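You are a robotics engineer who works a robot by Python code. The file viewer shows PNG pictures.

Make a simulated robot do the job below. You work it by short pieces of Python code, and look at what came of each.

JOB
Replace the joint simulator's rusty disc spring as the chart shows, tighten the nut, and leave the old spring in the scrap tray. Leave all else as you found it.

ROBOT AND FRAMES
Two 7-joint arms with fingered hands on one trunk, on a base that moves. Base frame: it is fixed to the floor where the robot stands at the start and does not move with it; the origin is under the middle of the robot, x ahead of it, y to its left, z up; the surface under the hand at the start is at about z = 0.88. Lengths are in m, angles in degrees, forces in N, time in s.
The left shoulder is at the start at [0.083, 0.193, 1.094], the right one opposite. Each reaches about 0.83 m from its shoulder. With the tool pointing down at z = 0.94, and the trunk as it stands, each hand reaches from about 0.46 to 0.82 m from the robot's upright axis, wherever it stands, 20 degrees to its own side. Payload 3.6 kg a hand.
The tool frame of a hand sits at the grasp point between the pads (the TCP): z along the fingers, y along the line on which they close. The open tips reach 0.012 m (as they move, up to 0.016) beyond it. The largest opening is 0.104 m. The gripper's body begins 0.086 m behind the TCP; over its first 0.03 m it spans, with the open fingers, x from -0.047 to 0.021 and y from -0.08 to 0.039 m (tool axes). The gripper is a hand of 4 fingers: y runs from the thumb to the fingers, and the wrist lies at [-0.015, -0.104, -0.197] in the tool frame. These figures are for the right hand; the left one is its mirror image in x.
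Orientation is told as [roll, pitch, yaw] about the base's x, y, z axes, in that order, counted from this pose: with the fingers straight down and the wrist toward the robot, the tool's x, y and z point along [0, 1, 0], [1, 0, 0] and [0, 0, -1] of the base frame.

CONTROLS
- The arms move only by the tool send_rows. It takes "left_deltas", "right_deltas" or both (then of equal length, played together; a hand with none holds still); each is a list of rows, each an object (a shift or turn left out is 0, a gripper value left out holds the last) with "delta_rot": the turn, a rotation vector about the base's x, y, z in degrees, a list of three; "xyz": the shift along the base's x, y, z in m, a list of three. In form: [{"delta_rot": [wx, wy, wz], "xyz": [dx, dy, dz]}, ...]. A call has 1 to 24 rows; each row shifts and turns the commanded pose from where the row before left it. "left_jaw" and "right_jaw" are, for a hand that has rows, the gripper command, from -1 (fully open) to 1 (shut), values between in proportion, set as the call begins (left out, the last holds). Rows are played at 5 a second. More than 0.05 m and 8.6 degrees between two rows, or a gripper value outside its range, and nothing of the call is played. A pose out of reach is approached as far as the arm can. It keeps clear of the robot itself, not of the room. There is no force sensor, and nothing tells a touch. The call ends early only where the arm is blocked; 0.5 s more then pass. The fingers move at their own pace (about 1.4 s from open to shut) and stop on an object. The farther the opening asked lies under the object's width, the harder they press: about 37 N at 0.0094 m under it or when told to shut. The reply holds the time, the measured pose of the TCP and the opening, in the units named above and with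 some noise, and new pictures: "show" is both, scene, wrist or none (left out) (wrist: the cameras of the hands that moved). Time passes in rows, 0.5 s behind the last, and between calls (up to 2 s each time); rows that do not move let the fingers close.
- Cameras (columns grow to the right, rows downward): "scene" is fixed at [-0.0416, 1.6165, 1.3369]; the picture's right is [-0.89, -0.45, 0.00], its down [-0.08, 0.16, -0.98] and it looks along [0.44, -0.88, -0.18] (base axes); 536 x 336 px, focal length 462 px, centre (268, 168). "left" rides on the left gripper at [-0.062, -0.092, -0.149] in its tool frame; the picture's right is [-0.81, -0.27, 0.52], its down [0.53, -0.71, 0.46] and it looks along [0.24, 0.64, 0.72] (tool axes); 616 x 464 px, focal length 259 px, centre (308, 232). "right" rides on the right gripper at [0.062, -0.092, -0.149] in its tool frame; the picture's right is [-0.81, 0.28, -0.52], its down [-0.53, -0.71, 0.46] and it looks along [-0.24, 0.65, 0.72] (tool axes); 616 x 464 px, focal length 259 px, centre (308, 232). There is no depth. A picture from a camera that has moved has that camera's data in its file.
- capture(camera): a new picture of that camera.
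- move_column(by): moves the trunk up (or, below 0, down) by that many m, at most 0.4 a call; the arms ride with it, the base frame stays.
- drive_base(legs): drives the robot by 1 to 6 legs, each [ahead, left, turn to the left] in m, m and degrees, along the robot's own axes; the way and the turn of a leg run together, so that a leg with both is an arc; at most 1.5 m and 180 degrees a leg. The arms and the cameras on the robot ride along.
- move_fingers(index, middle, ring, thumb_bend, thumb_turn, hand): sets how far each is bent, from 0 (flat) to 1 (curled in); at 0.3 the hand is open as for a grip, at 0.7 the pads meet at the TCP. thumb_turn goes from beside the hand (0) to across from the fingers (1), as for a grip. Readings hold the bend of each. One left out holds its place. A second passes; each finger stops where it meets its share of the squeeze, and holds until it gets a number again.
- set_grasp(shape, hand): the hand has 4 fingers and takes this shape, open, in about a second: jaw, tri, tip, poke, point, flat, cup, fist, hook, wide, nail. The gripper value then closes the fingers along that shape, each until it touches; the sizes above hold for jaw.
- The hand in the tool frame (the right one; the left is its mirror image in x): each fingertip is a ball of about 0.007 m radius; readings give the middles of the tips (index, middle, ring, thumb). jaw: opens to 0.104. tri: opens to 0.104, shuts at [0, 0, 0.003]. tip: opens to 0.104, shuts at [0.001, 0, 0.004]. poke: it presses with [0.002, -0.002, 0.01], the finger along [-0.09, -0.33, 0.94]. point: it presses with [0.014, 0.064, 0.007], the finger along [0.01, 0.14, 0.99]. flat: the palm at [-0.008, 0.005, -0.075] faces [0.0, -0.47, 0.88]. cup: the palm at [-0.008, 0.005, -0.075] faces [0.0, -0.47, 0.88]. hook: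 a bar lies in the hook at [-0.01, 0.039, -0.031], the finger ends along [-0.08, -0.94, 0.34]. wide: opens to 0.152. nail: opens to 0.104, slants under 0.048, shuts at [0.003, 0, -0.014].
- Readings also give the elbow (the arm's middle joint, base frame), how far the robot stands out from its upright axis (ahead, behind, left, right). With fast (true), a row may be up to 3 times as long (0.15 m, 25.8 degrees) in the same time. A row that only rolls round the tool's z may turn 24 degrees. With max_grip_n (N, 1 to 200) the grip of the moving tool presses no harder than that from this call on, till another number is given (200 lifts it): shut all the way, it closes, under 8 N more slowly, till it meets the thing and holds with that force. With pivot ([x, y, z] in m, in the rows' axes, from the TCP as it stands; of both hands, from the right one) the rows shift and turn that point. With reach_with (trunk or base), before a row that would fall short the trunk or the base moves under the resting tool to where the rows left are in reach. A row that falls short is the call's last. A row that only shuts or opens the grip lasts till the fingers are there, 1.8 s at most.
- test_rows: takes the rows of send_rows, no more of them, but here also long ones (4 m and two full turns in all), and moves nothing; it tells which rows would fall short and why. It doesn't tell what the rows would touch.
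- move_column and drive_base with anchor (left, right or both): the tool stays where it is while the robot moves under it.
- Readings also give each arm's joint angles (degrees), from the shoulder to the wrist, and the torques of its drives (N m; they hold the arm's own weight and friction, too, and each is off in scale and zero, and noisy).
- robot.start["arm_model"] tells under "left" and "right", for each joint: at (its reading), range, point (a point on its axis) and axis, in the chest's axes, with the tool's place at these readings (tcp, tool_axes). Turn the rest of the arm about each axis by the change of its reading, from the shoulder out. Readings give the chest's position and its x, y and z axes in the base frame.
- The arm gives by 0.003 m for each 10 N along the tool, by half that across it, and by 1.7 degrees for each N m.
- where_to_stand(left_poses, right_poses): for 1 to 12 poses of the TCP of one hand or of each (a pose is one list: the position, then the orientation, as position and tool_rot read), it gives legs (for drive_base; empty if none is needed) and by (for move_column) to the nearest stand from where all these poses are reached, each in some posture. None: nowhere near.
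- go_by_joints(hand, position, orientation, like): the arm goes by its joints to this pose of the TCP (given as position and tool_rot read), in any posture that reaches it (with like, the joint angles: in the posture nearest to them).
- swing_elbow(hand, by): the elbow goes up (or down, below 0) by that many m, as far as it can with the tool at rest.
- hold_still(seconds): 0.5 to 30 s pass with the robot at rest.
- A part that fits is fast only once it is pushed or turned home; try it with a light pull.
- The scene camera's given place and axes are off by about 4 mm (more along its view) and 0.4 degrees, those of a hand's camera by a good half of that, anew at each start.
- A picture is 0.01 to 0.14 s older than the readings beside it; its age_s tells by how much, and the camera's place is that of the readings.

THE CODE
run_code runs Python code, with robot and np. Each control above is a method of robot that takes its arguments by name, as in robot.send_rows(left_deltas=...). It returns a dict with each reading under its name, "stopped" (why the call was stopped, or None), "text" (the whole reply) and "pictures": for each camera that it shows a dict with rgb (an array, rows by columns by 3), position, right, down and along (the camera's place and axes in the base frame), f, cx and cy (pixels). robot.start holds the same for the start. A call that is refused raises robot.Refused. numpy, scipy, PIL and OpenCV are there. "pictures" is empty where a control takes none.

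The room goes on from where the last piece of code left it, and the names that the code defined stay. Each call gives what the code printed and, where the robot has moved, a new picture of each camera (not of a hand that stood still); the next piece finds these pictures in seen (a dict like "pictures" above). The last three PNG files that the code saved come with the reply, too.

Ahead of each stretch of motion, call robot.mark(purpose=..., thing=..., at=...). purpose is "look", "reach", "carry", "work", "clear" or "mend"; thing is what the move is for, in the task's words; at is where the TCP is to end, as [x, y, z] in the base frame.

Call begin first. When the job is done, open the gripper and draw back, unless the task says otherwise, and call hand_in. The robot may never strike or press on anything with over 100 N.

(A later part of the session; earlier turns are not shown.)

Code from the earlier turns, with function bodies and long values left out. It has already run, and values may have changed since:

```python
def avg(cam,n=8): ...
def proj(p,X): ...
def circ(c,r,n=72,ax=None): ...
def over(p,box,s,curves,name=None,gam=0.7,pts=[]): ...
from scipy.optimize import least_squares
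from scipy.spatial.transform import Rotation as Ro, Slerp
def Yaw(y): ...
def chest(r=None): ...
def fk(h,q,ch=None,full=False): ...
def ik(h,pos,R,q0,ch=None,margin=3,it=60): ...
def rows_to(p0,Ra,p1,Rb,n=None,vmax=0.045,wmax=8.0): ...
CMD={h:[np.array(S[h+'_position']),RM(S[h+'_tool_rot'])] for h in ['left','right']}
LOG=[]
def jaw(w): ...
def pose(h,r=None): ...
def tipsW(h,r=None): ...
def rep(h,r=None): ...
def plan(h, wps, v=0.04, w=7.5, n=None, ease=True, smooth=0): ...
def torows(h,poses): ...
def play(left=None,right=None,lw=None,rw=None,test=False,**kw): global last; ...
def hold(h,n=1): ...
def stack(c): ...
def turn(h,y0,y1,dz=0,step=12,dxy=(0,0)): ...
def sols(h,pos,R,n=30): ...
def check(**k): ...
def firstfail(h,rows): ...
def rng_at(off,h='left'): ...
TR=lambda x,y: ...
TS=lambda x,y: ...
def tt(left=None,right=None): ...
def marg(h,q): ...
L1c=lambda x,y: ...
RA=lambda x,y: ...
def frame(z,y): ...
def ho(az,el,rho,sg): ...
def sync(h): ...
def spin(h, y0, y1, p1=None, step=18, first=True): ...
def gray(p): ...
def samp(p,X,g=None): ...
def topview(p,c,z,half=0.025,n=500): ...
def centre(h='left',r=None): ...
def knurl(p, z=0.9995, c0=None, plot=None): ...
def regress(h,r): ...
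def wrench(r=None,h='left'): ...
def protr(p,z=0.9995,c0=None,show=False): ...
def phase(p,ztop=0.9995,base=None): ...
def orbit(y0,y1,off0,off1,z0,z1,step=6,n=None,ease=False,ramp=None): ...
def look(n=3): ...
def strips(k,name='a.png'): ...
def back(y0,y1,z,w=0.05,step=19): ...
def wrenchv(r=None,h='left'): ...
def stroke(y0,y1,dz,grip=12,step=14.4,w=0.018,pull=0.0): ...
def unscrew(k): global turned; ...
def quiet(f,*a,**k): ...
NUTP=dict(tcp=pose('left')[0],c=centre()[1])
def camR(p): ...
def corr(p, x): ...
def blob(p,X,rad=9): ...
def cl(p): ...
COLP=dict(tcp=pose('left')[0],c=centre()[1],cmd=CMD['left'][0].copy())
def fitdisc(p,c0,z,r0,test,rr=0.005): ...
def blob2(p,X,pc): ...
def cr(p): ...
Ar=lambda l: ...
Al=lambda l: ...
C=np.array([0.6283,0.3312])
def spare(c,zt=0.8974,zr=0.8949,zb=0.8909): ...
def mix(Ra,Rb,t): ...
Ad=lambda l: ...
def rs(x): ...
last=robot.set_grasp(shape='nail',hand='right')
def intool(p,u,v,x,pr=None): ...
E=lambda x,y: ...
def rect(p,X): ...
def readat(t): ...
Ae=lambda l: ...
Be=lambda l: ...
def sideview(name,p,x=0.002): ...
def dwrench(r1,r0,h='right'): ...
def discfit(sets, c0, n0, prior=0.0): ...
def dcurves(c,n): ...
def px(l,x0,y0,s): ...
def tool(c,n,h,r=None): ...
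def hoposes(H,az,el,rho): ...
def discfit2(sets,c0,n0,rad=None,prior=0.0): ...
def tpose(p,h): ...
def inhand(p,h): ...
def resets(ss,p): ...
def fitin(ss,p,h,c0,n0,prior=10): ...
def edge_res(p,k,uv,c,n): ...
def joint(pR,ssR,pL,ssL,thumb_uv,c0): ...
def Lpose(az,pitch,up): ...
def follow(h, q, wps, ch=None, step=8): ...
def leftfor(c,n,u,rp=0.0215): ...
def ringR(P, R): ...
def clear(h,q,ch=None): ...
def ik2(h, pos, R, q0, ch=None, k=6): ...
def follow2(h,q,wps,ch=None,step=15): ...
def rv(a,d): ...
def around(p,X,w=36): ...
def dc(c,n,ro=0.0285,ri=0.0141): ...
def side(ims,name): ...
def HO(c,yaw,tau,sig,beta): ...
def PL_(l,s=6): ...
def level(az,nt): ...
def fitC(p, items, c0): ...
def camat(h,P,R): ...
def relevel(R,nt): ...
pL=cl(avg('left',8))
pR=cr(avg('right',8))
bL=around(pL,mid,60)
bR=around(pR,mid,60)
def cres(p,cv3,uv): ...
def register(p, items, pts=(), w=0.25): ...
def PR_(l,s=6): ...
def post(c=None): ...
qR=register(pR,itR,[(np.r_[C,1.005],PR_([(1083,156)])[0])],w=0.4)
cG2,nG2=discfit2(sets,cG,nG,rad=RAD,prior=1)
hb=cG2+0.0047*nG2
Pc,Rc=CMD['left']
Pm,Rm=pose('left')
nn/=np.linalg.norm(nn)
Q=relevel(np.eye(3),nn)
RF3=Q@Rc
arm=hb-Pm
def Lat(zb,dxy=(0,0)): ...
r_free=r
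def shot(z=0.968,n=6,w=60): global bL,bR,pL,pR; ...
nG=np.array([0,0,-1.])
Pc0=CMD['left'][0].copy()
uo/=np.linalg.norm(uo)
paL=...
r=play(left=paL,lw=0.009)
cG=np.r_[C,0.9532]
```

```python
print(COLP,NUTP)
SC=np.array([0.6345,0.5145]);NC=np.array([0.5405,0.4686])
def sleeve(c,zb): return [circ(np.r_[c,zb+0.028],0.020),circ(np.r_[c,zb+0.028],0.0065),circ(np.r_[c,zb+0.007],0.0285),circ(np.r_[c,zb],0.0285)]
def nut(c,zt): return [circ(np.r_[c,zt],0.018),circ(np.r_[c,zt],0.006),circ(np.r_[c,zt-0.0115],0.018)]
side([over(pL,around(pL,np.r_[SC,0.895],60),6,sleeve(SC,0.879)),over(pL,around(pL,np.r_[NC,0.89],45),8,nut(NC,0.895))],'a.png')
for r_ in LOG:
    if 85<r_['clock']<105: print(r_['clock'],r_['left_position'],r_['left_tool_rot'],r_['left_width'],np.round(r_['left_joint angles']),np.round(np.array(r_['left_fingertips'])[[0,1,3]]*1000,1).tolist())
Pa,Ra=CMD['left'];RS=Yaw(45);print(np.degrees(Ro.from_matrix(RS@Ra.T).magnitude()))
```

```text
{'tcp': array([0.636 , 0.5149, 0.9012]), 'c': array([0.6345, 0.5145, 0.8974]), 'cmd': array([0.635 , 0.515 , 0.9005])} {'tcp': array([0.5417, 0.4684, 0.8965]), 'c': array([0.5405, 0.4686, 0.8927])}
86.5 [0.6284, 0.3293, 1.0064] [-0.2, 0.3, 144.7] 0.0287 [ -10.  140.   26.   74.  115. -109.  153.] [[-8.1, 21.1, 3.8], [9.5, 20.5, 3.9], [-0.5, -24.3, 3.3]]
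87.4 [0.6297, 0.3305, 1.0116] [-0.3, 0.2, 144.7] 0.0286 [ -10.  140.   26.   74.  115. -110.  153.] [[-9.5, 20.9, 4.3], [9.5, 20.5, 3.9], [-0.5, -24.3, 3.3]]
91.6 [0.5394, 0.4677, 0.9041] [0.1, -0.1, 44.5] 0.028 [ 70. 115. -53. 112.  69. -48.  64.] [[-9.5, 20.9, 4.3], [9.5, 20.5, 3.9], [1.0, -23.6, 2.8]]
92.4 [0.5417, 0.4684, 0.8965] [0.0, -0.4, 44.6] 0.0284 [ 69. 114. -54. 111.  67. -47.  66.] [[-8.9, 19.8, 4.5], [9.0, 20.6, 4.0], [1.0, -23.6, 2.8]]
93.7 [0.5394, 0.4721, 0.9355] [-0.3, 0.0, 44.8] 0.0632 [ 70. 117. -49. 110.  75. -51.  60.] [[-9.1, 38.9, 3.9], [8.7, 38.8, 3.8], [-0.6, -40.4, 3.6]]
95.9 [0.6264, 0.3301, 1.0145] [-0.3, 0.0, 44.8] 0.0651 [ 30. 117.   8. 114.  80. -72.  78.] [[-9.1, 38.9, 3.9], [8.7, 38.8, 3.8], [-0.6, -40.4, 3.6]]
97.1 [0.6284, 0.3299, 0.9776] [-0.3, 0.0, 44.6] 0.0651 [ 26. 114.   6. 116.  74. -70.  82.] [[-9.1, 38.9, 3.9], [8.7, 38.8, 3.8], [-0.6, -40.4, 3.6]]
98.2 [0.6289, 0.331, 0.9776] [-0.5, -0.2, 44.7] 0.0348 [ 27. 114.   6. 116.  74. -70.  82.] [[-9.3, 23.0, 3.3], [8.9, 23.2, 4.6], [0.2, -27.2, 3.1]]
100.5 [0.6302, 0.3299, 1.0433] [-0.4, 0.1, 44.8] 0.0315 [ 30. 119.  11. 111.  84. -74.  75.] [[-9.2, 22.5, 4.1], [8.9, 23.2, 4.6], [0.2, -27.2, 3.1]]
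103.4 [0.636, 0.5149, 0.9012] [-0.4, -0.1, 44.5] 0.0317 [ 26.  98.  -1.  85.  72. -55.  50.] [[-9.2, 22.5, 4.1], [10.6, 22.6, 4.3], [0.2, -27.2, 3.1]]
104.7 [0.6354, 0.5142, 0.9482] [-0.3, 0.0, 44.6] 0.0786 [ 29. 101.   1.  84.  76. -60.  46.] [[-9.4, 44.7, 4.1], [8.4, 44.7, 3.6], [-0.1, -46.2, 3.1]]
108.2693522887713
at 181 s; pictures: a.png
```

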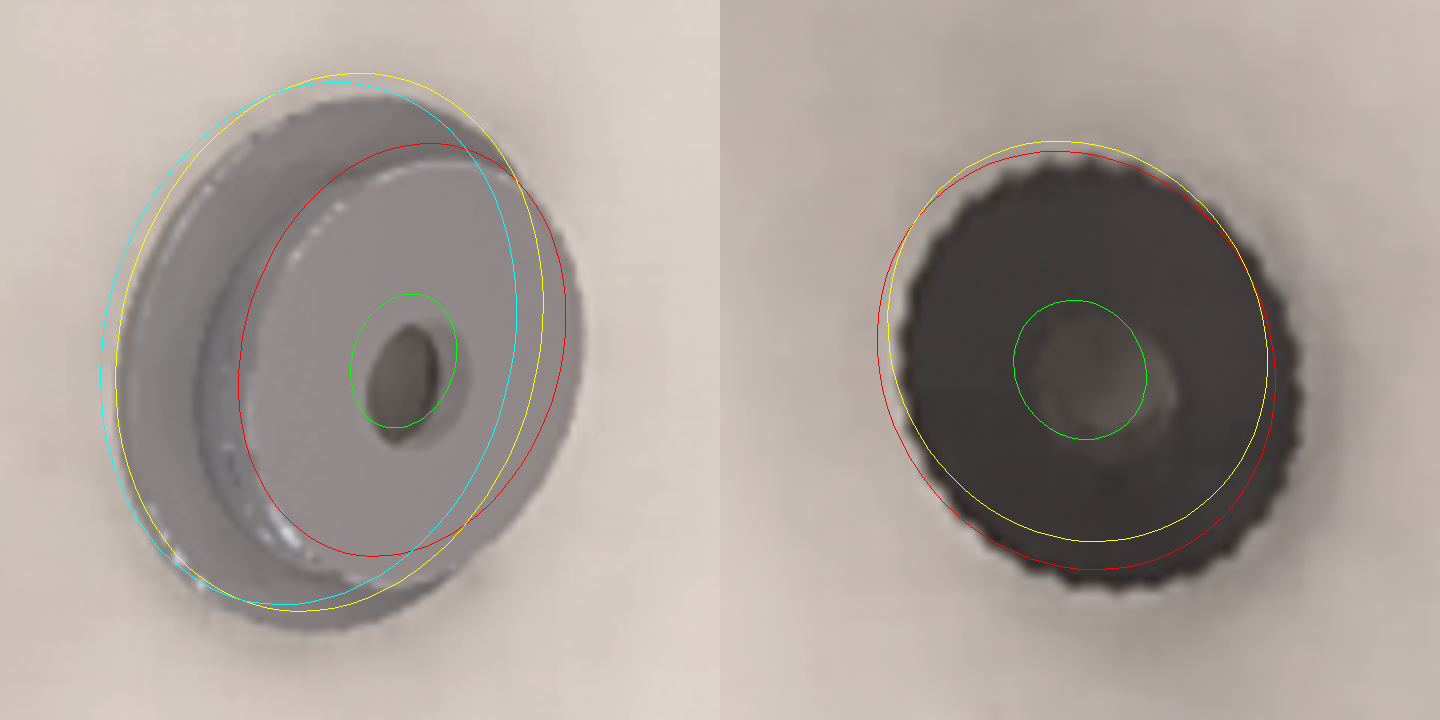

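```python
PS=np.array([0.635,0.515,0.9005])
paL=plan('left',[((0.585,0.405,1.005),mix(Ra,RS,0.2)),((0.612,0.475,1.0),mix(Ra,RS,0.68)),(PS+[0,0,0.05],RS),(PS+[0,0,0.024],RS)],v=0.025,w=8,smooth=2)
ql=np.array(last['left_joint angles'])
for a,R_ in paL:
    ql,e=ik2('left',a,R_,ql,k=2);print(np.round(a,3),np.round(ql),e,np.round(clear('left',ql),3))
check(left=paL)
robot.mark(purpose='reach',thing='sleeve',at=PS.tolist())
r=play(left=paL,lw=0.064)
pL=cl(avg('left',6))
T=tipsW('left')[[0,1,3]]
side([over(pL,around(pL,np.r_[SC,0.9],60),6,sleeve(SC,0.879),pts=list(T))],'a.png')
```

```text
[0.585 0.384 0.98 ] [-14.  75.  66.  92. 109. -86. 119.] 0.0 [0.053 0.042 0.241]
[0.585 0.392 0.989] [-14.  77.  68.  89. 107. -90. 114.] 0.0 [0.066 0.049 0.242]
[0.586 0.401 0.997] [-14.  81.  69.  87. 104. -93. 108.] 0.0 [0.08  0.057 0.242]
[0.588 0.412 1.002] [-14.  84.  69.  84. 101. -94. 101.] 0.0 [0.091 0.062 0.239]
[0.592 0.422 1.003] [-14.  86.  69.  81.  98. -95.  94.] 0.0 [0.099 0.066 0.234]
[0.596 0.433 1.003] [-14.  88.  69.  79.  95. -95.  87.] 0.0 [0.106 0.068 0.227]
[0.6   0.444 1.002] [-15.  90.  68.  78.  92. -94.  80.] 0.0 [0.112 0.071 0.219]
[0.604 0.454 1.001] [-15.  92.  68.  77.  88. -93.  74.] 0.0 [0.119 0.075 0.212]
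[0.608 0.465 1.   ] [-14.  93.  67.  77.  85. -91.  67.] 0.0 [0.124 0.078 0.205]
[0.613 0.475 0.995] [-14.  94.  65.  77.  81. -88.  62.] 0.0 [0.127 0.082 0.196]
[0.618 0.485 0.987] [-15.  94.  64.  79.  78. -85.  57.] 0.0 [0.125 0.085 0.185]
[0.623 0.494 0.976] [-15.  93.  62.  80.  74. -81.  52.] 0.0 [0.115 0.089 0.173]
[0.628 0.503 0.964] [-16.  93.  61.  82.  71. -76.  48.] 0.0 [0.101 0.095 0.161]
[0.632 0.51  0.951] [-17.  91.  59.  85.  66. -72.  45.] 0.0 [0.084 0.073 0.15 ]
[0.634 0.514 0.938] [-18.  91.  57.  85.  65. -69.  44.] 0.0 [0.07  0.058 0.142]
[0.635 0.515 0.924] [-19.  91.  56.  85.  65. -67.  45.] 0.0 [0.057 0.048 0.135]
left t 184.3 pos [0.6343 0.5141 0.9224] rot [-0.1, -0.2, 44.4] err mm [-0.7 -0.9 -2.1] deg [ 0.1 -0.2 -0.6] w 0.0624 stop None
   tips [[-9.2, 37.6, 3.7], [8.9, 38.1, 4.0], [25.3, -6.3, -55.5], [0.1, -39.7, 2.9]] bend [0.46, 0.45, 0.95, 0.47, 1.0]
   q [-19.2, 90.8, 55.8, 84.9, 64.9, -65.9, 44.8] tau [7.56, 10.89, 7.12, -0.26, -0.31, 0.53, 0.07]
at 184 s; pictures: scene, left, a.png
```

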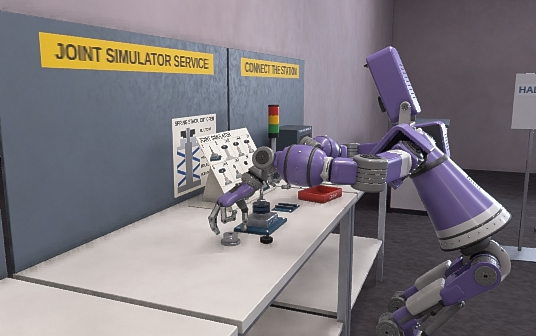

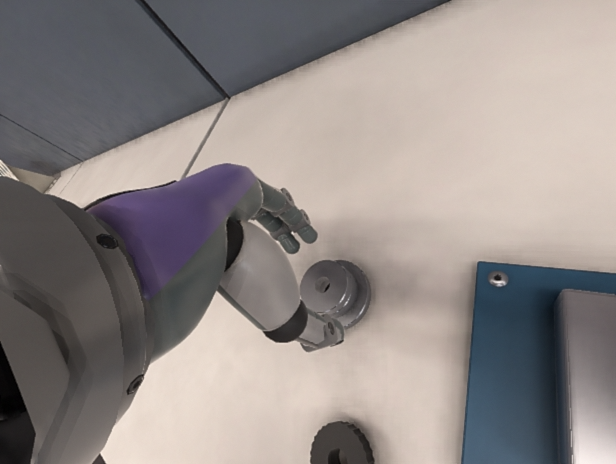

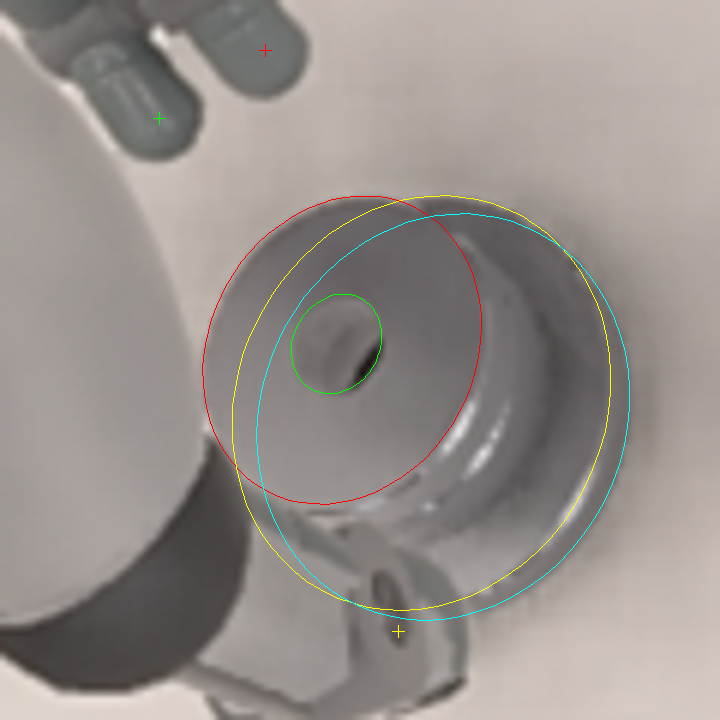

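```python
PS=np.array([0.6360,0.5160,0.9025])
robot.mark(purpose='reach',thing='sleeve',at=PS.tolist())
r=play(left=plan('left',[(PS,RS)],v=0.009),lw=0.056)
r=play(left=hold('left',3),lw=0.022,max_grip_n=18);ctS,cw=centre()
assert 0.029<r['left_width']<0.038
PA=np.r_[C+[0.001,0.001],1.036]
paL=plan('left',[(PS+[0,0,0.03],RS),((0.634,0.47,1.0),RS),((0.631,0.385,1.047),RS),(PA+[0,0.008,0.008],RS),(PA,RS)],v=0.024,smooth=2)
for a,R_ in paL: print(np.round(a,3),end=' ')
check(left=paL)
robot.mark(purpose='carry',thing='sleeve',at=PA.tolist())
r=play(left=paL);ctS,cw=centre()
pL=cl(avg('left',8));pR=cr(avg('right',8))
zb=r['left_position'][2]-0.0215
bL=around(pL,np.r_[C,1.0],72);bR=(90,15,210,135)
side([over(pL,bL,5,sleeve(cw[:2],zb)+post()),over(pR,bR,6,sleeve(cw[:2],zb)+post())],'a.png')
side([over(pL,bL,5,[],gam=0.7),over(pR,bR,6,[],gam=0.7)],'b.png');print(bL,bR)
```

```text
left t 185.4 pos [0.6346 0.5149 0.9021] rot [0.0, -0.1, 44.5] err mm [-1.4 -1.1 -0.4] deg [ 0.1 -0.1 -0.5] w 0.0555 stop None
   tips [[-8.0, 35.5, 4.2], [8.8, 35.1, 3.8], [24.4, -7.0, -55.4], [0.3, -35.3, 3.1]] bend [0.48, 0.49, 0.95, 0.49, 1.0]
   q [-20.9, 90.9, 53.4, 84.6, 64.6, -62.2, 46.6] tau [7.41, 10.36, 7.17, -0.25, -0.43, 0.51, 0.09]
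left t 186.9 pos [0.6347 0.515  0.9018] rot [0.0, -0.1, 44.5] err mm [-1.3 -1.  -0.7] deg [ 0.1 -0.1 -0.5] w 0.0344 stop None
   tips [[-8.6, 23.5, 3.9], [8.8, 24.2, 2.2], [25.5, -6.2, -62.8], [0.8, -24.8, 3.2]] bend [0.57, 0.57, 1.0, 0.56, 1.0]
   q [-20.9, 90.9, 53.4, 84.7, 64.6, -62.2, 46.7] tau [8.7, 10.56, 7.37, -0.34, -0.45, 0.47, 0.04]
   grip centre tool mm [1.  0.3 3.1] R 25.1 world [0.6342 0.516  0.8987]
[0.636 0.515 0.916] [0.636 0.511 0.933] [0.635 0.502 0.951] [0.635 0.49  0.97 ] [0.634 0.476 0.987] [0.634 0.46  1.003] [0.633 0.441 1.015] [0.632 0.422 1.027] [0.632 0.401 1.036] [0.631 0.381 1.043] [0.63  0.361 1.044] [0.63  0.344 1.041] [0.629 0.332 1.036] left t 190.0 pos [0.6289 0.3313 1.0354] rot [0.0, 0.0, 44.5] err mm [-0.4 -0.9 -0.6] deg [ 0.   0.  -0.5] w 0.034 stop None
   tips [[-8.6, 23.5, 3.9], [8.9, 24.0, 3.4], [25.5, -3.9, -65.3], [0.1, -25.0, 2.1]] bend [0.57, 0.57, 1.0, 0.57, 1.0]
   q [-10.8, 100.1, 65.1, 111.8, 68.8, -95.3, 69.9] tau [9.78, 10.21, 7.56, -1.36, -0.76, 0.4, 0.03]
   grip centre tool mm [0.8 0.2 3.1] R 25.2 world [0.6284 0.332  1.0323]
(261, 221, 405, 365) (90, 15, 210, 135)
at 190 s; pictures: scene, left, a.png, b.png
```

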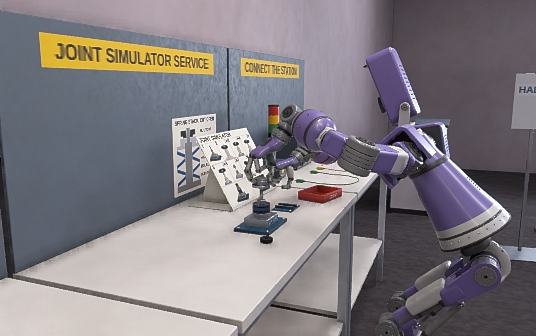

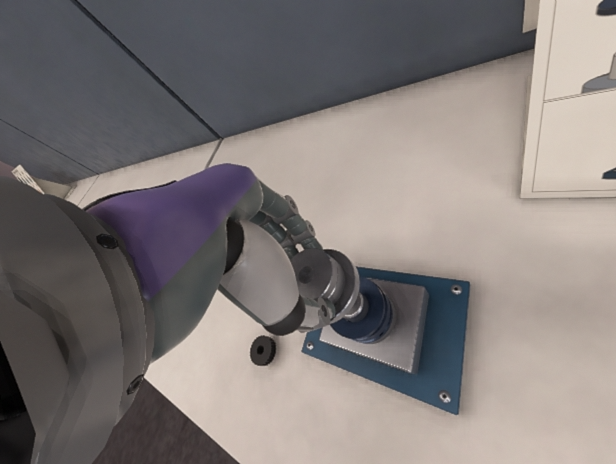

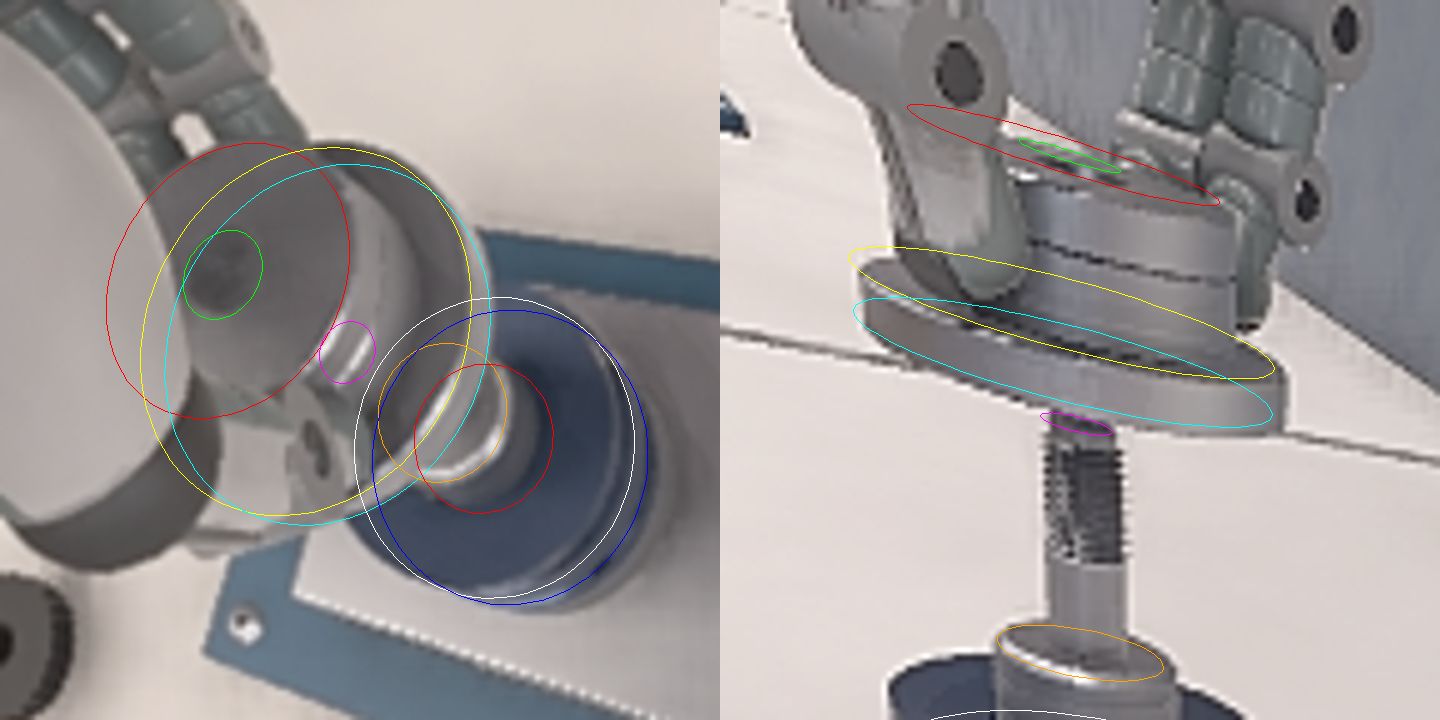

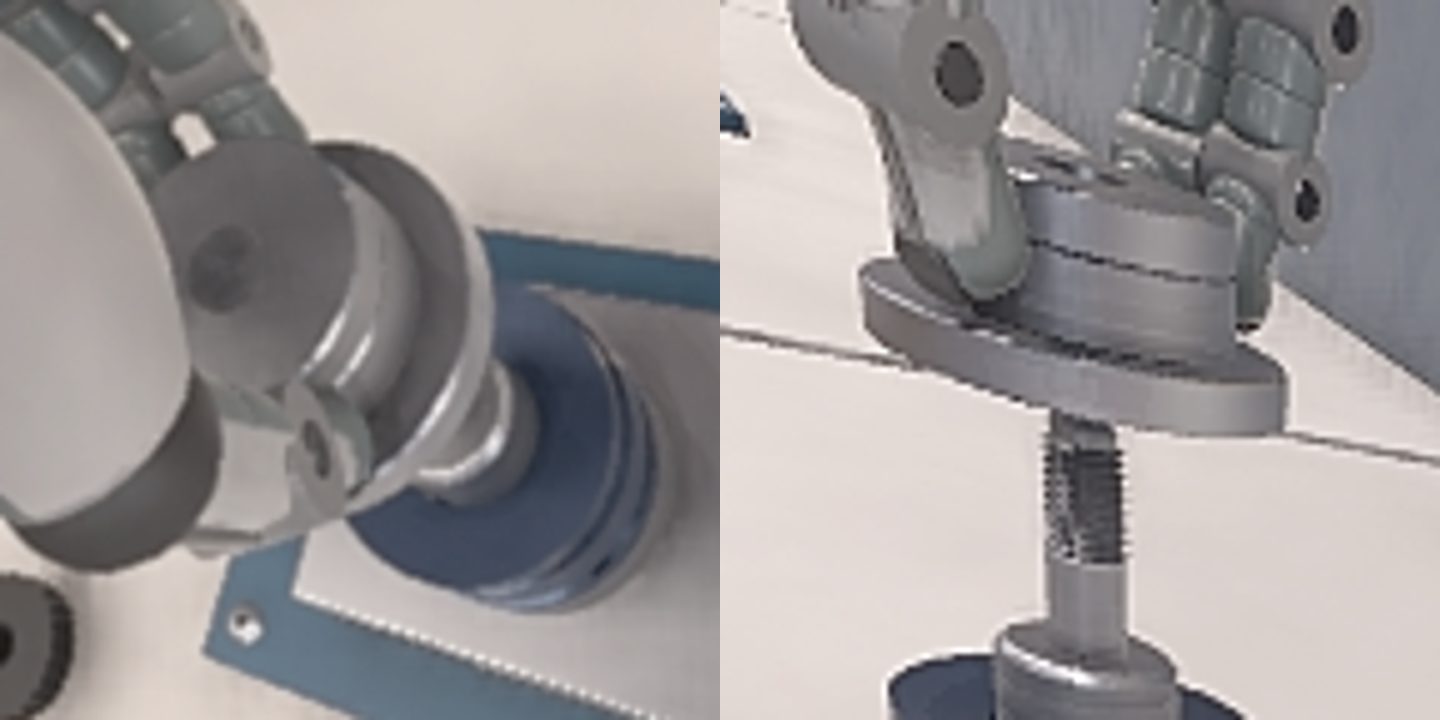

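```python
qR0=dict(qR)
def useR(p):
    q=dict(qR0);q['rgb']=p['rgb'];return q
def fitaxis(obs,c0,z0):
    # obs: (picture, dz, r, uv); fits xy and z of an upright round thing
    def res(x):
        o=[]
        for p,dz,rr,uv in obs:o+=cres(p,circ(np.r_[np.array(c0)+x[:2]*1e-3,z0+x[2]*1e-3+dz],rr,360),uv)
        return np.r_[o,0.05*x]
    s=least_squares(res,np.zeros(3),loss='soft_l1');c=np.array(c0)+s.x[:2]*1e-3
    print('   off axis mm',np.round((c-C)*1000,1),'z',round(z0+s.x[2]*1e-3,4),'rms',round(s.fun.std(),2));return c,z0+s.x[2]*1e-3
q2=useR(pR)
print('stud centre zoomed',(proj(q2,np.array([np.r_[C,1.0],np.r_[C,0.977]]))-bR[:2])*6+[720,0])
qL=register(pL,[(0.956,0.0285,PL_([(615,440),(590,520),(530,572),(450,582),(380,552),(590,350)],5)),(0.968,0.0125,PL_([(503,410),(470,465)],5))],w=0.5)
obs=[(q2,0,0.0285,PR_([(900,358),(1000,397),(1100,421),(1200,434),(1270,432),(865,325)])),(q2,0.007,0.0285,PR_([(860,272),(1284,380)])),
     (qL,0.028,0.020,PL_([(200,152),(250,138),(320,160),(352,230),(335,320),(280,378)],5)),(qL,0.007,0.0285,PL_([(330,143),(400,158),(450,215),(470,300)],5)),(qL,0,0.0285,PL_([(495,320),(470,420),(410,485)],5))]
cS,zS=fitaxis(obs,C,zb)
side([over(qL,bL,5,sleeve(cS,zS)+post()[:2]+[circ(np.r_[C,0.956],0.0285)]),over(q2,bR,6,sleeve(cS,zS)+post())],'a.png')
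```

```text
stud centre zoomed [[1084.1881  457.5964]
 [1087.3233  600.6301]]
   camera shift mm [-0.4 -0.7  0.1] rms 0.47
   off axis mm [0.8 0.9] z 1.0124 rms 0.57
at 190 s; pictures: a.png
```

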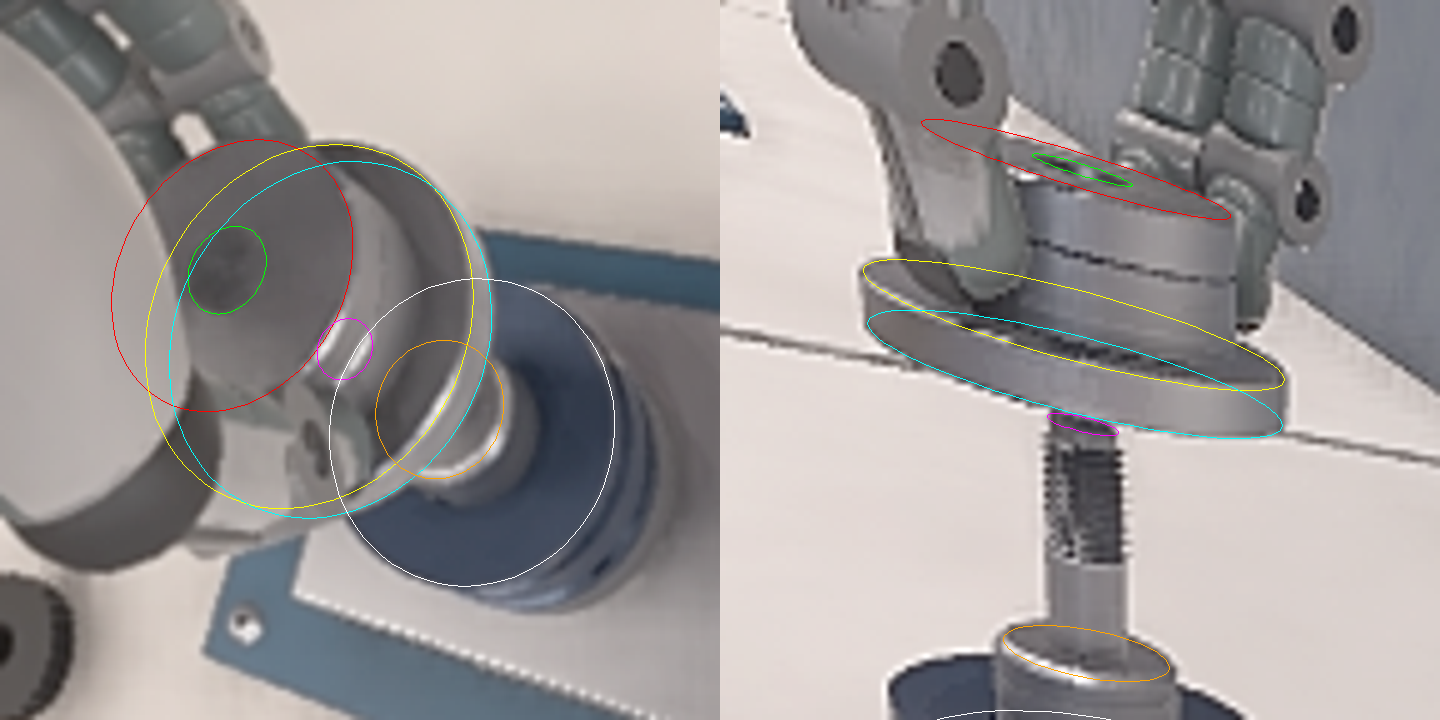

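```python
r_free=last
xyS=CMD['left'][0][:2]-(cS-C)
robot.mark(purpose='carry',thing='sleeve',at=[xyS[0],xyS[1],0.979])
paL=[(np.r_[xyS,z],RS) for z in (1.031,1.022,1.014,1.008,1.004,1.000,0.997)]
r=play(left=paL);dwrench(r,r_free,'left');centre()
pL=cl(avg('left',5));pR=cr(avg('right',5));q2=useR(pR)
zb=zS-(1.036-0.997);bL=around(pL,np.r_[C,0.985],60);bR=(90,45,210,165)
side([over(pL,bL,6,[]),over(q2,bR,6,sleeve(C,zb))],'a.png')
```

```text
left t 191.8 pos [0.628  0.3295 0.9962] rot [-0.1, 0.0, 44.5] err mm [-0.5 -1.8 -0.8] deg [-0.1 -0.1 -0.5] w 0.0338 stop None
   tips [[-9.2, 22.0, 4.1], [8.9, 24.0, 3.4], [25.5, -3.9, -65.3], [1.1, -23.7, 2.1]] bend [0.58, 0.58, 1.0, 0.58, 1.0]
   q [-13.4, 97.9, 61.8, 115.0, 65.5, -91.4, 73.1] tau [9.15, 8.78, 7.62, -1.01, -0.92, 0.36, 0.08]
   dF [ 0.9  0.8 -1.2]
   grip centre tool mm [2.3 0.6 3.2] R 24.3 world [0.6268 0.3316 0.993 ]
at 192 s; pictures: scene, left, a.png
```

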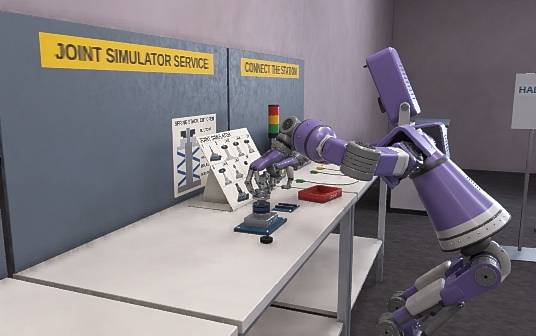

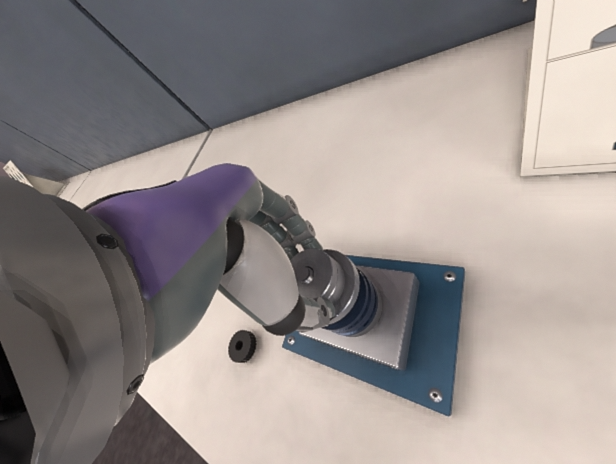

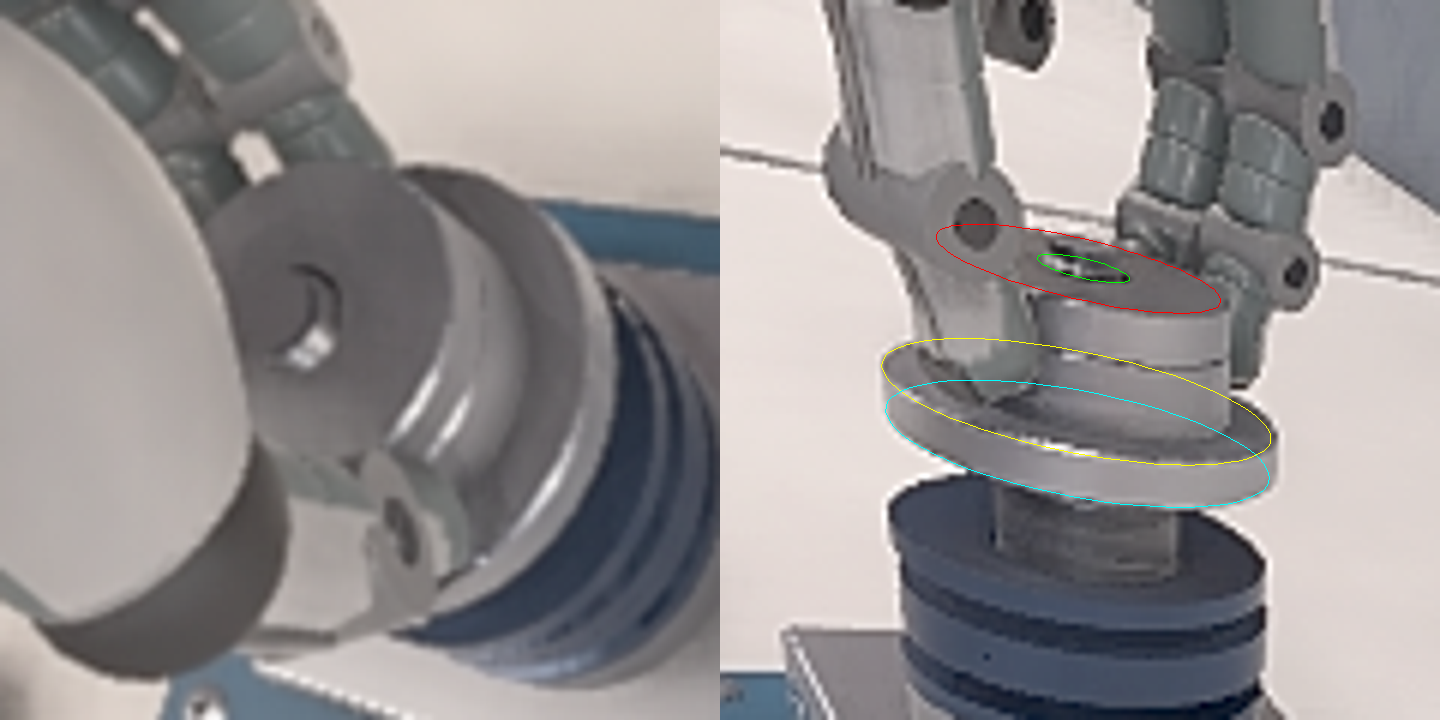

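```python
xyS2=xyS+[0.0,0.0003]
paL=[(np.r_[xyS2,z],RS) for z in (0.993,0.989,0.985,0.982,0.980,0.9788)]
r=play(left=paL);dwrench(r,r_free,'left');centre()
pL=cl(avg('left',5));pR=cr(avg('right',5));q2=useR(pR)
bL=around(pL,np.r_[C,0.975],60);bR=(90,60,210,180)
side([over(pL,bL,6,[]),over(q2,bR,6,sleeve(C,0.956))],'a.png')
```

```text
left t 193.1 pos [0.628  0.3314 0.9789] rot [-0.1, 0.0, 44.5] err mm [-0.5 -0.2  0.1] deg [-0.1 -0.1 -0.5] w 0.0335 stop None
   tips [[-9.2, 22.0, 4.1], [9.9, 23.2, 3.1], [25.5, -3.9, -65.3], [0.0, -24.1, 2.8]] bend [0.58, 0.58, 1.0, 0.57, 1.0]
   q [-14.6, 97.0, 60.3, 115.9, 63.8, -89.4, 74.3] tau [7.74, 8.21, 6.62, -0.67, -0.72, 0.36, 0.1]
   dF [ 2.2  0.7 -4.5]
   grip centre tool mm [1.8 0.2 3.3] R 24.4 world [0.6269 0.3328 0.9756]
at 193 s; pictures: scene, left, a.png
```

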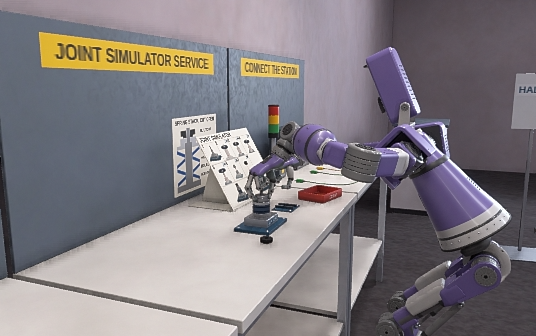

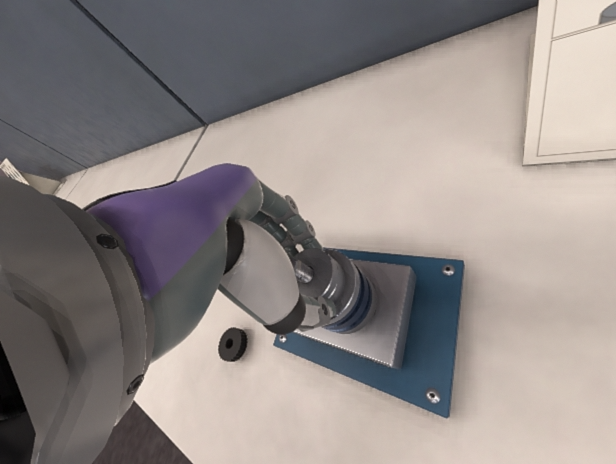

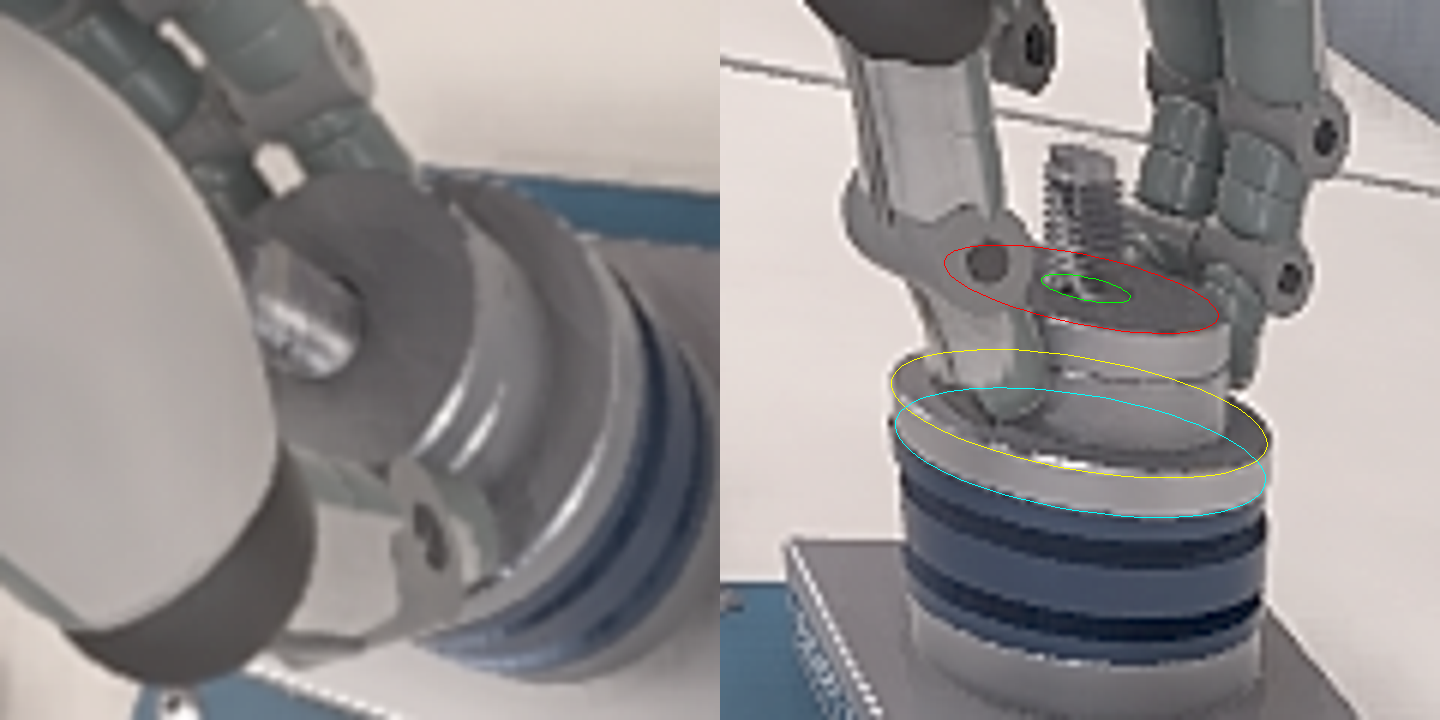

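```python
PN=np.r_[NC+[0.0008,0.0008],0.8945];RN=Yaw(75)
P_=CMD['left'][0].copy()
paL=hold('left',2)+plan('left',[(P_+[0,0,0.022],RS),(P_+[-0.008,0.012,0.05],Yaw(48)),((0.575,0.415,1.01),Yaw(62)),(PN+[0.004,-0.006,0.06],Yaw(73)),(PN+[0,0,0.022],RN)],v=0.024,smooth=1)
ql=np.array(last['left_joint angles'])
for a,R_ in paL:
    ql,e=ik2('left',a,R_,ql,k=2);print(np.round(a,3),np.round(ql),e,np.round(clear('left',ql),3))
check(left=paL)
robot.mark(purpose='reach',thing='nut',at=PN.tolist())
r=play(left=paL,lw=0.058)
pL=cl(avg('left',6));pR=cr(avg('right',6));q2=useR(pR)
T=tipsW('left')[[0,1,3]]
side([over(pL,around(pL,np.r_[NC,0.895],45),8,nut(NC,0.8945),pts=list(T)),over(q2,bR,6,[])],'a.png')
pR_sleeve=q2
```

```text
[0.628 0.332 0.979] [-14.  97.  59. 116.  64. -90.  75.] 0.0 [ 0.111 -0.003  0.176]
[0.628 0.332 0.979] [-13.  97.  59. 116.  64. -90.  75.] 0.0 [ 0.111 -0.003  0.176]
[0.628 0.332 0.991] [-12.  98.  59. 115.  65. -91.  74.] 0.0 [0.123 0.003 0.181]
[0.626 0.336 1.007] [ -9.  98.  59. 114.  66. -93.  73.] 0.0 [0.139 0.017 0.191]
[0.62  0.345 1.021] [ -7.  98.  59. 113.  67. -96.  72.] 0.0 [0.153 0.03  0.203]
[0.61  0.36  1.024] [ -5.  96.  59. 113.  66. -98.  72.] 0.0 [0.156 0.034 0.214]
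[0.598 0.378 1.02 ] [  -4.   93.   58.  113.   64. -100.   72.] 0.0 [0.152 0.034 0.224]
[0.587 0.397 1.015] [  -3.   91.   58.  112.   62. -102.   72.] 0.0 [0.147 0.039 0.234]
[0.576 0.414 1.007] [  -3.   88.   58.  112.   59. -103.   73.] 0.0 [0.139 0.046 0.242]
[0.567 0.429 0.994] [  -4.   86.   59.  112.   57. -103.   73.] 0.0 [0.126 0.053 0.245]
[0.558 0.442 0.979] [  -6.   84.   59.  111.   54. -103.   74.] 0.0 [0.111 0.063 0.247]
[0.551 0.455 0.963] [  -8.   82.   59.  111.   52. -102.   76.] 0.0 [0.095 0.07  0.248]
[0.545 0.463 0.945] [ -11.   80.   58.  111.   51. -101.   78.] 0.0 [0.077 0.058 0.246]
[0.543 0.468 0.929] [-13.  79.  58. 111.  50. -99.  79.] 0.0 [0.061 0.043 0.242]
[0.541 0.469 0.916] [-14.  79.  57. 111.  49. -97.  80.] 0.0 [0.049 0.033 0.238]
left t 197.5 pos [0.5413 0.4673 0.9157] rot [0.1, 0.1, 74.5] err mm [ 0.  -2.1 -0.8] deg [-0.1  0.1 -0.5] w 0.0571 stop None
   tips [[-7.7, 36.4, 3.5], [7.9, 36.3, 3.9], [25.7, -6.7, -54.6], [-0.5, -37.4, 3.1]] bend [0.48, 0.48, 0.95, 0.48, 1.0]
   q [-17.6, 79.2, 58.4, 110.8, 49.2, -95.5, 81.2] tau [5.34, 9.31, 6.82, 0.91, -0.72, 0.19, 0.06]
at 198 s; pictures: scene, left, a.png
```

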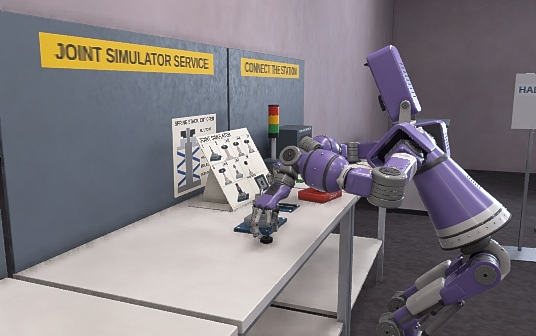

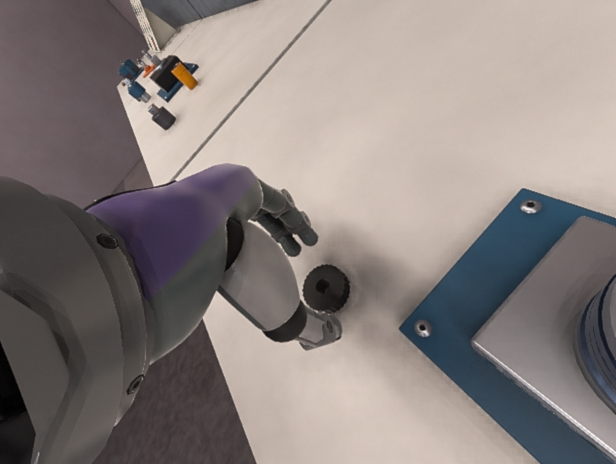

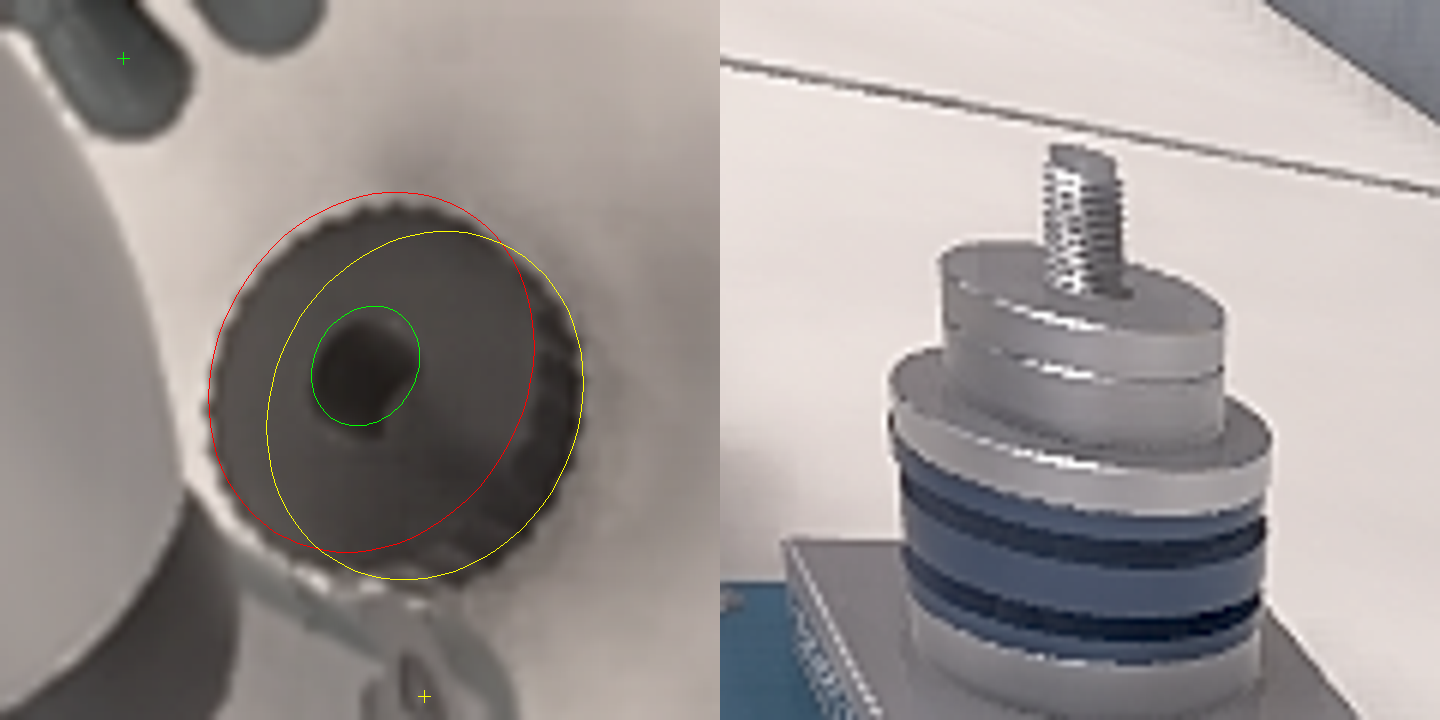

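```python
PN=np.r_[NC+[0.0003,0.0008],0.8945]
robot.mark(purpose='reach',thing='nut',at=PN.tolist())
r=play(left=plan('left',[(PN,RN)],v=0.009),lw=0.05)
r=play(left=hold('left',3),lw=0.018,max_grip_n=12);ctN,cw=centre()
assert 0.025<r['left_width']<0.034
Y1=145;PA=np.r_[C+[0.0008,0.001],1.027]-Yaw(Y1)@np.r_[ctN[:2],0]
paL=plan('left',[(PN+[0,0,0.03],RN),((0.56,0.44,1.0),Yaw(95)),((0.60,0.375,1.045),Yaw(123)),(PA+[-0.003,0.005,0.012],Yaw(141)),(PA,Yaw(Y1))],v=0.024,w=8,smooth=2)
ql=np.array(last['left_joint angles'])
for a,R_ in paL:
    ql,e=ik2('left',a,R_,ql,k=2);print(np.round(a,3),np.round(ql),e,np.round(clear('left',ql),3))
print(robot.test_rows(left_deltas=torows('left',paL))['text'])
```

```text
left t 198.6 pos [0.5397 0.4691 0.8922] rot [0.1, 0.1, 74.5] err mm [-1.1 -0.3 -2.3] deg [-0.1  0.1 -0.5] w 0.0498 stop None
   tips [[-10.0, 31.9, 4.0], [8.3, 32.1, 4.0], [25.7, -6.7, -54.6], [0.2, -33.0, 3.0]] bend [0.51, 0.51, 0.95, 0.51, 1.0]
   q [-18.6, 78.5, 55.5, 110.6, 47.7, -92.3, 83.0] tau [5.09, 9.97, 7.03, 0.54, -0.73, 0.16, 0.08]
left t 200.1 pos [0.5399 0.469  0.8924] rot [0.1, 0.1, 74.5] err mm [-0.9 -0.4 -2.1] deg [-0.1  0.1 -0.5] w 0.0317 stop None
   tips [[-9.4, 21.5, 4.1], [8.8, 21.7, 4.4], [25.0, -6.7, -63.1], [0.6, -23.9, 3.6]] bend [0.59, 0.59, 1.0, 0.57, 1.0]
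   q [-18.6, 78.5, 55.5, 110.7, 47.7, -92.3, 83.0] tau [5.5, 9.59, 7.36, 0.67, -0.72, 0.1, 0.06]
   grip centre tool mm [-0.1 -0.2  4. ] R 23.7 world [0.5399 0.4687 0.8884]
[0.541 0.469 0.909] [-18.  79.  57. 111.  49. -95.  83.] 0.0 [0.041 0.026 0.235]
[0.543 0.466 0.926] [-17.  80.  59. 111.  50. -97.  82.] 0.0 [0.058 0.04  0.241]
[0.547 0.461 0.946] [ -17.   84.   60.  110.   52. -102.   87.] 0.0 [0.078 0.056 0.239]
[0.552 0.453 0.966] [ -16.   88.   61.  108.   55. -108.   93.] 0.0 [0.098 0.058 0.235]
[0.558 0.443 0.986] [ -12.   93.   58.  106.   58. -112.   99.] 0.0 [0.118 0.049 0.23 ]
[0.566 0.431 1.003] [   9.  102.   33.  103.   68. -110.  109.] 0.0 [0.135 0.038 0.222]
[0.575 0.416 1.016] [   8.  112.   28.   99.   78. -109.  119.] 0.0 [0.148 0.032 0.211]
[0.585 0.399 1.028] [   6.  120.   26.   94.   88. -107.  126.] 0.0 [0.16  0.035 0.2  ]
[0.596 0.382 1.037] [   4.  128.   23.   89.   97. -106.  132.] 0.0 [0.169 0.044 0.188]
[0.607 0.366 1.041] [   1.  135.   21.   84.  105. -106.  138.] 0.0 [0.173 0.048 0.175]
[0.617 0.351 1.039] [  -3.  139.   21.   78.  112. -107.  143.] 0.0 [0.172 0.047 0.163]
[0.624 0.34  1.034] [  -7.  142.   22.   74.  116. -109.  148.] 0.0 [0.166 0.042 0.152]
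[0.629 0.332 1.027] [  -9.  143.   23.   72.  118. -109.  150.] 0.0 [0.159 0.036 0.144]
every row is in reach
left fingertips at the last pose, as now bent (base frame): [[0.616, 0.352, 1.022], [0.605, 0.337, 1.022], [0.619, 0.308, 1.089], [0.648, 0.318, 1.023]]
at 200 s; pictures: scene, left
```

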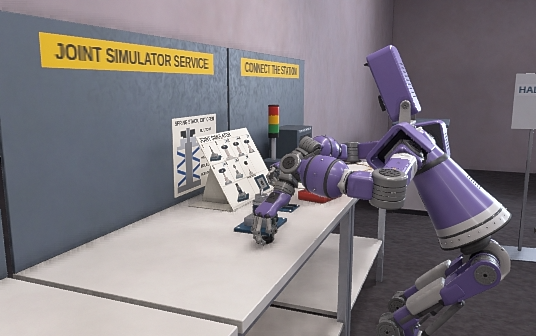

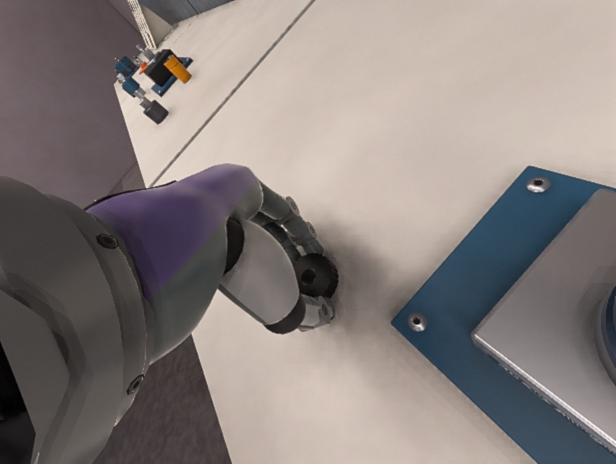

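```python
PA=np.r_[C+[0.0008,0.001],1.0255]
paL=plan('left',[(PN+[0,0,0.03],RN),((0.565,0.435,1.0),Yaw(86)),((0.603,0.372,1.042),Yaw(114)),(PA+[-0.003,0.005,0.012],Yaw(138)),(PA,Yaw(Y1))],v=0.024,w=8,smooth=2)
check(left=paL)
robot.mark(purpose='carry',thing='nut',at=PA.tolist())
r=play(left=paL);ctN,cw=centre()
pL=cl(avg('left',8));pR=cr(avg('right',8));q2=useR(pR)
zt=r['left_position'][2]+0.0022
bL=around(pL,np.r_[C,1.005],60);bR=(90,20,210,140)
ref=[circ(np.r_[C,0.984],0.020),circ(np.r_[C,0.963],0.0285),circ(np.r_[C,1.005],0.005)]
side([over(pL,bL,6,nut(cw[:2],zt)+ref),over(q2,bR,6,nut(cw[:2],zt)+ref)],'a.png')
side([over(pL,bL,6,[],gam=0.5),over(q2,bR,6,[],gam=0.5)],'b.png');print(bL,bR)
```

```text
left t 203.4 pos [0.6282 0.3327 1.0264] rot [-0.1, 0.0, 144.6] err mm [-0.9  0.5  0.9] deg [ 0.1 -0.1 -0.4] w 0.0316 stop None
   tips [[-9.4, 21.5, 4.1], [8.8, 21.7, 4.4], [25.0, -4.9, -65.3], [0.6, -23.9, 3.6]] bend [0.59, 0.58, 1.0, 0.57, 1.0]
   q [-10.8, 138.1, 31.4, 72.5, 112.0, -114.0, 152.3] tau [14.24, 6.47, 4.62, -3.02, -0.48, -0.61, 0.07]
   grip centre tool mm [-0.1 -0.2  4. ] R 23.7 world [0.6284 0.3326 1.0224]
(262, 228, 382, 348) (90, 20, 210, 140)
at 203 s; pictures: scene, left, a.png, b.png
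```

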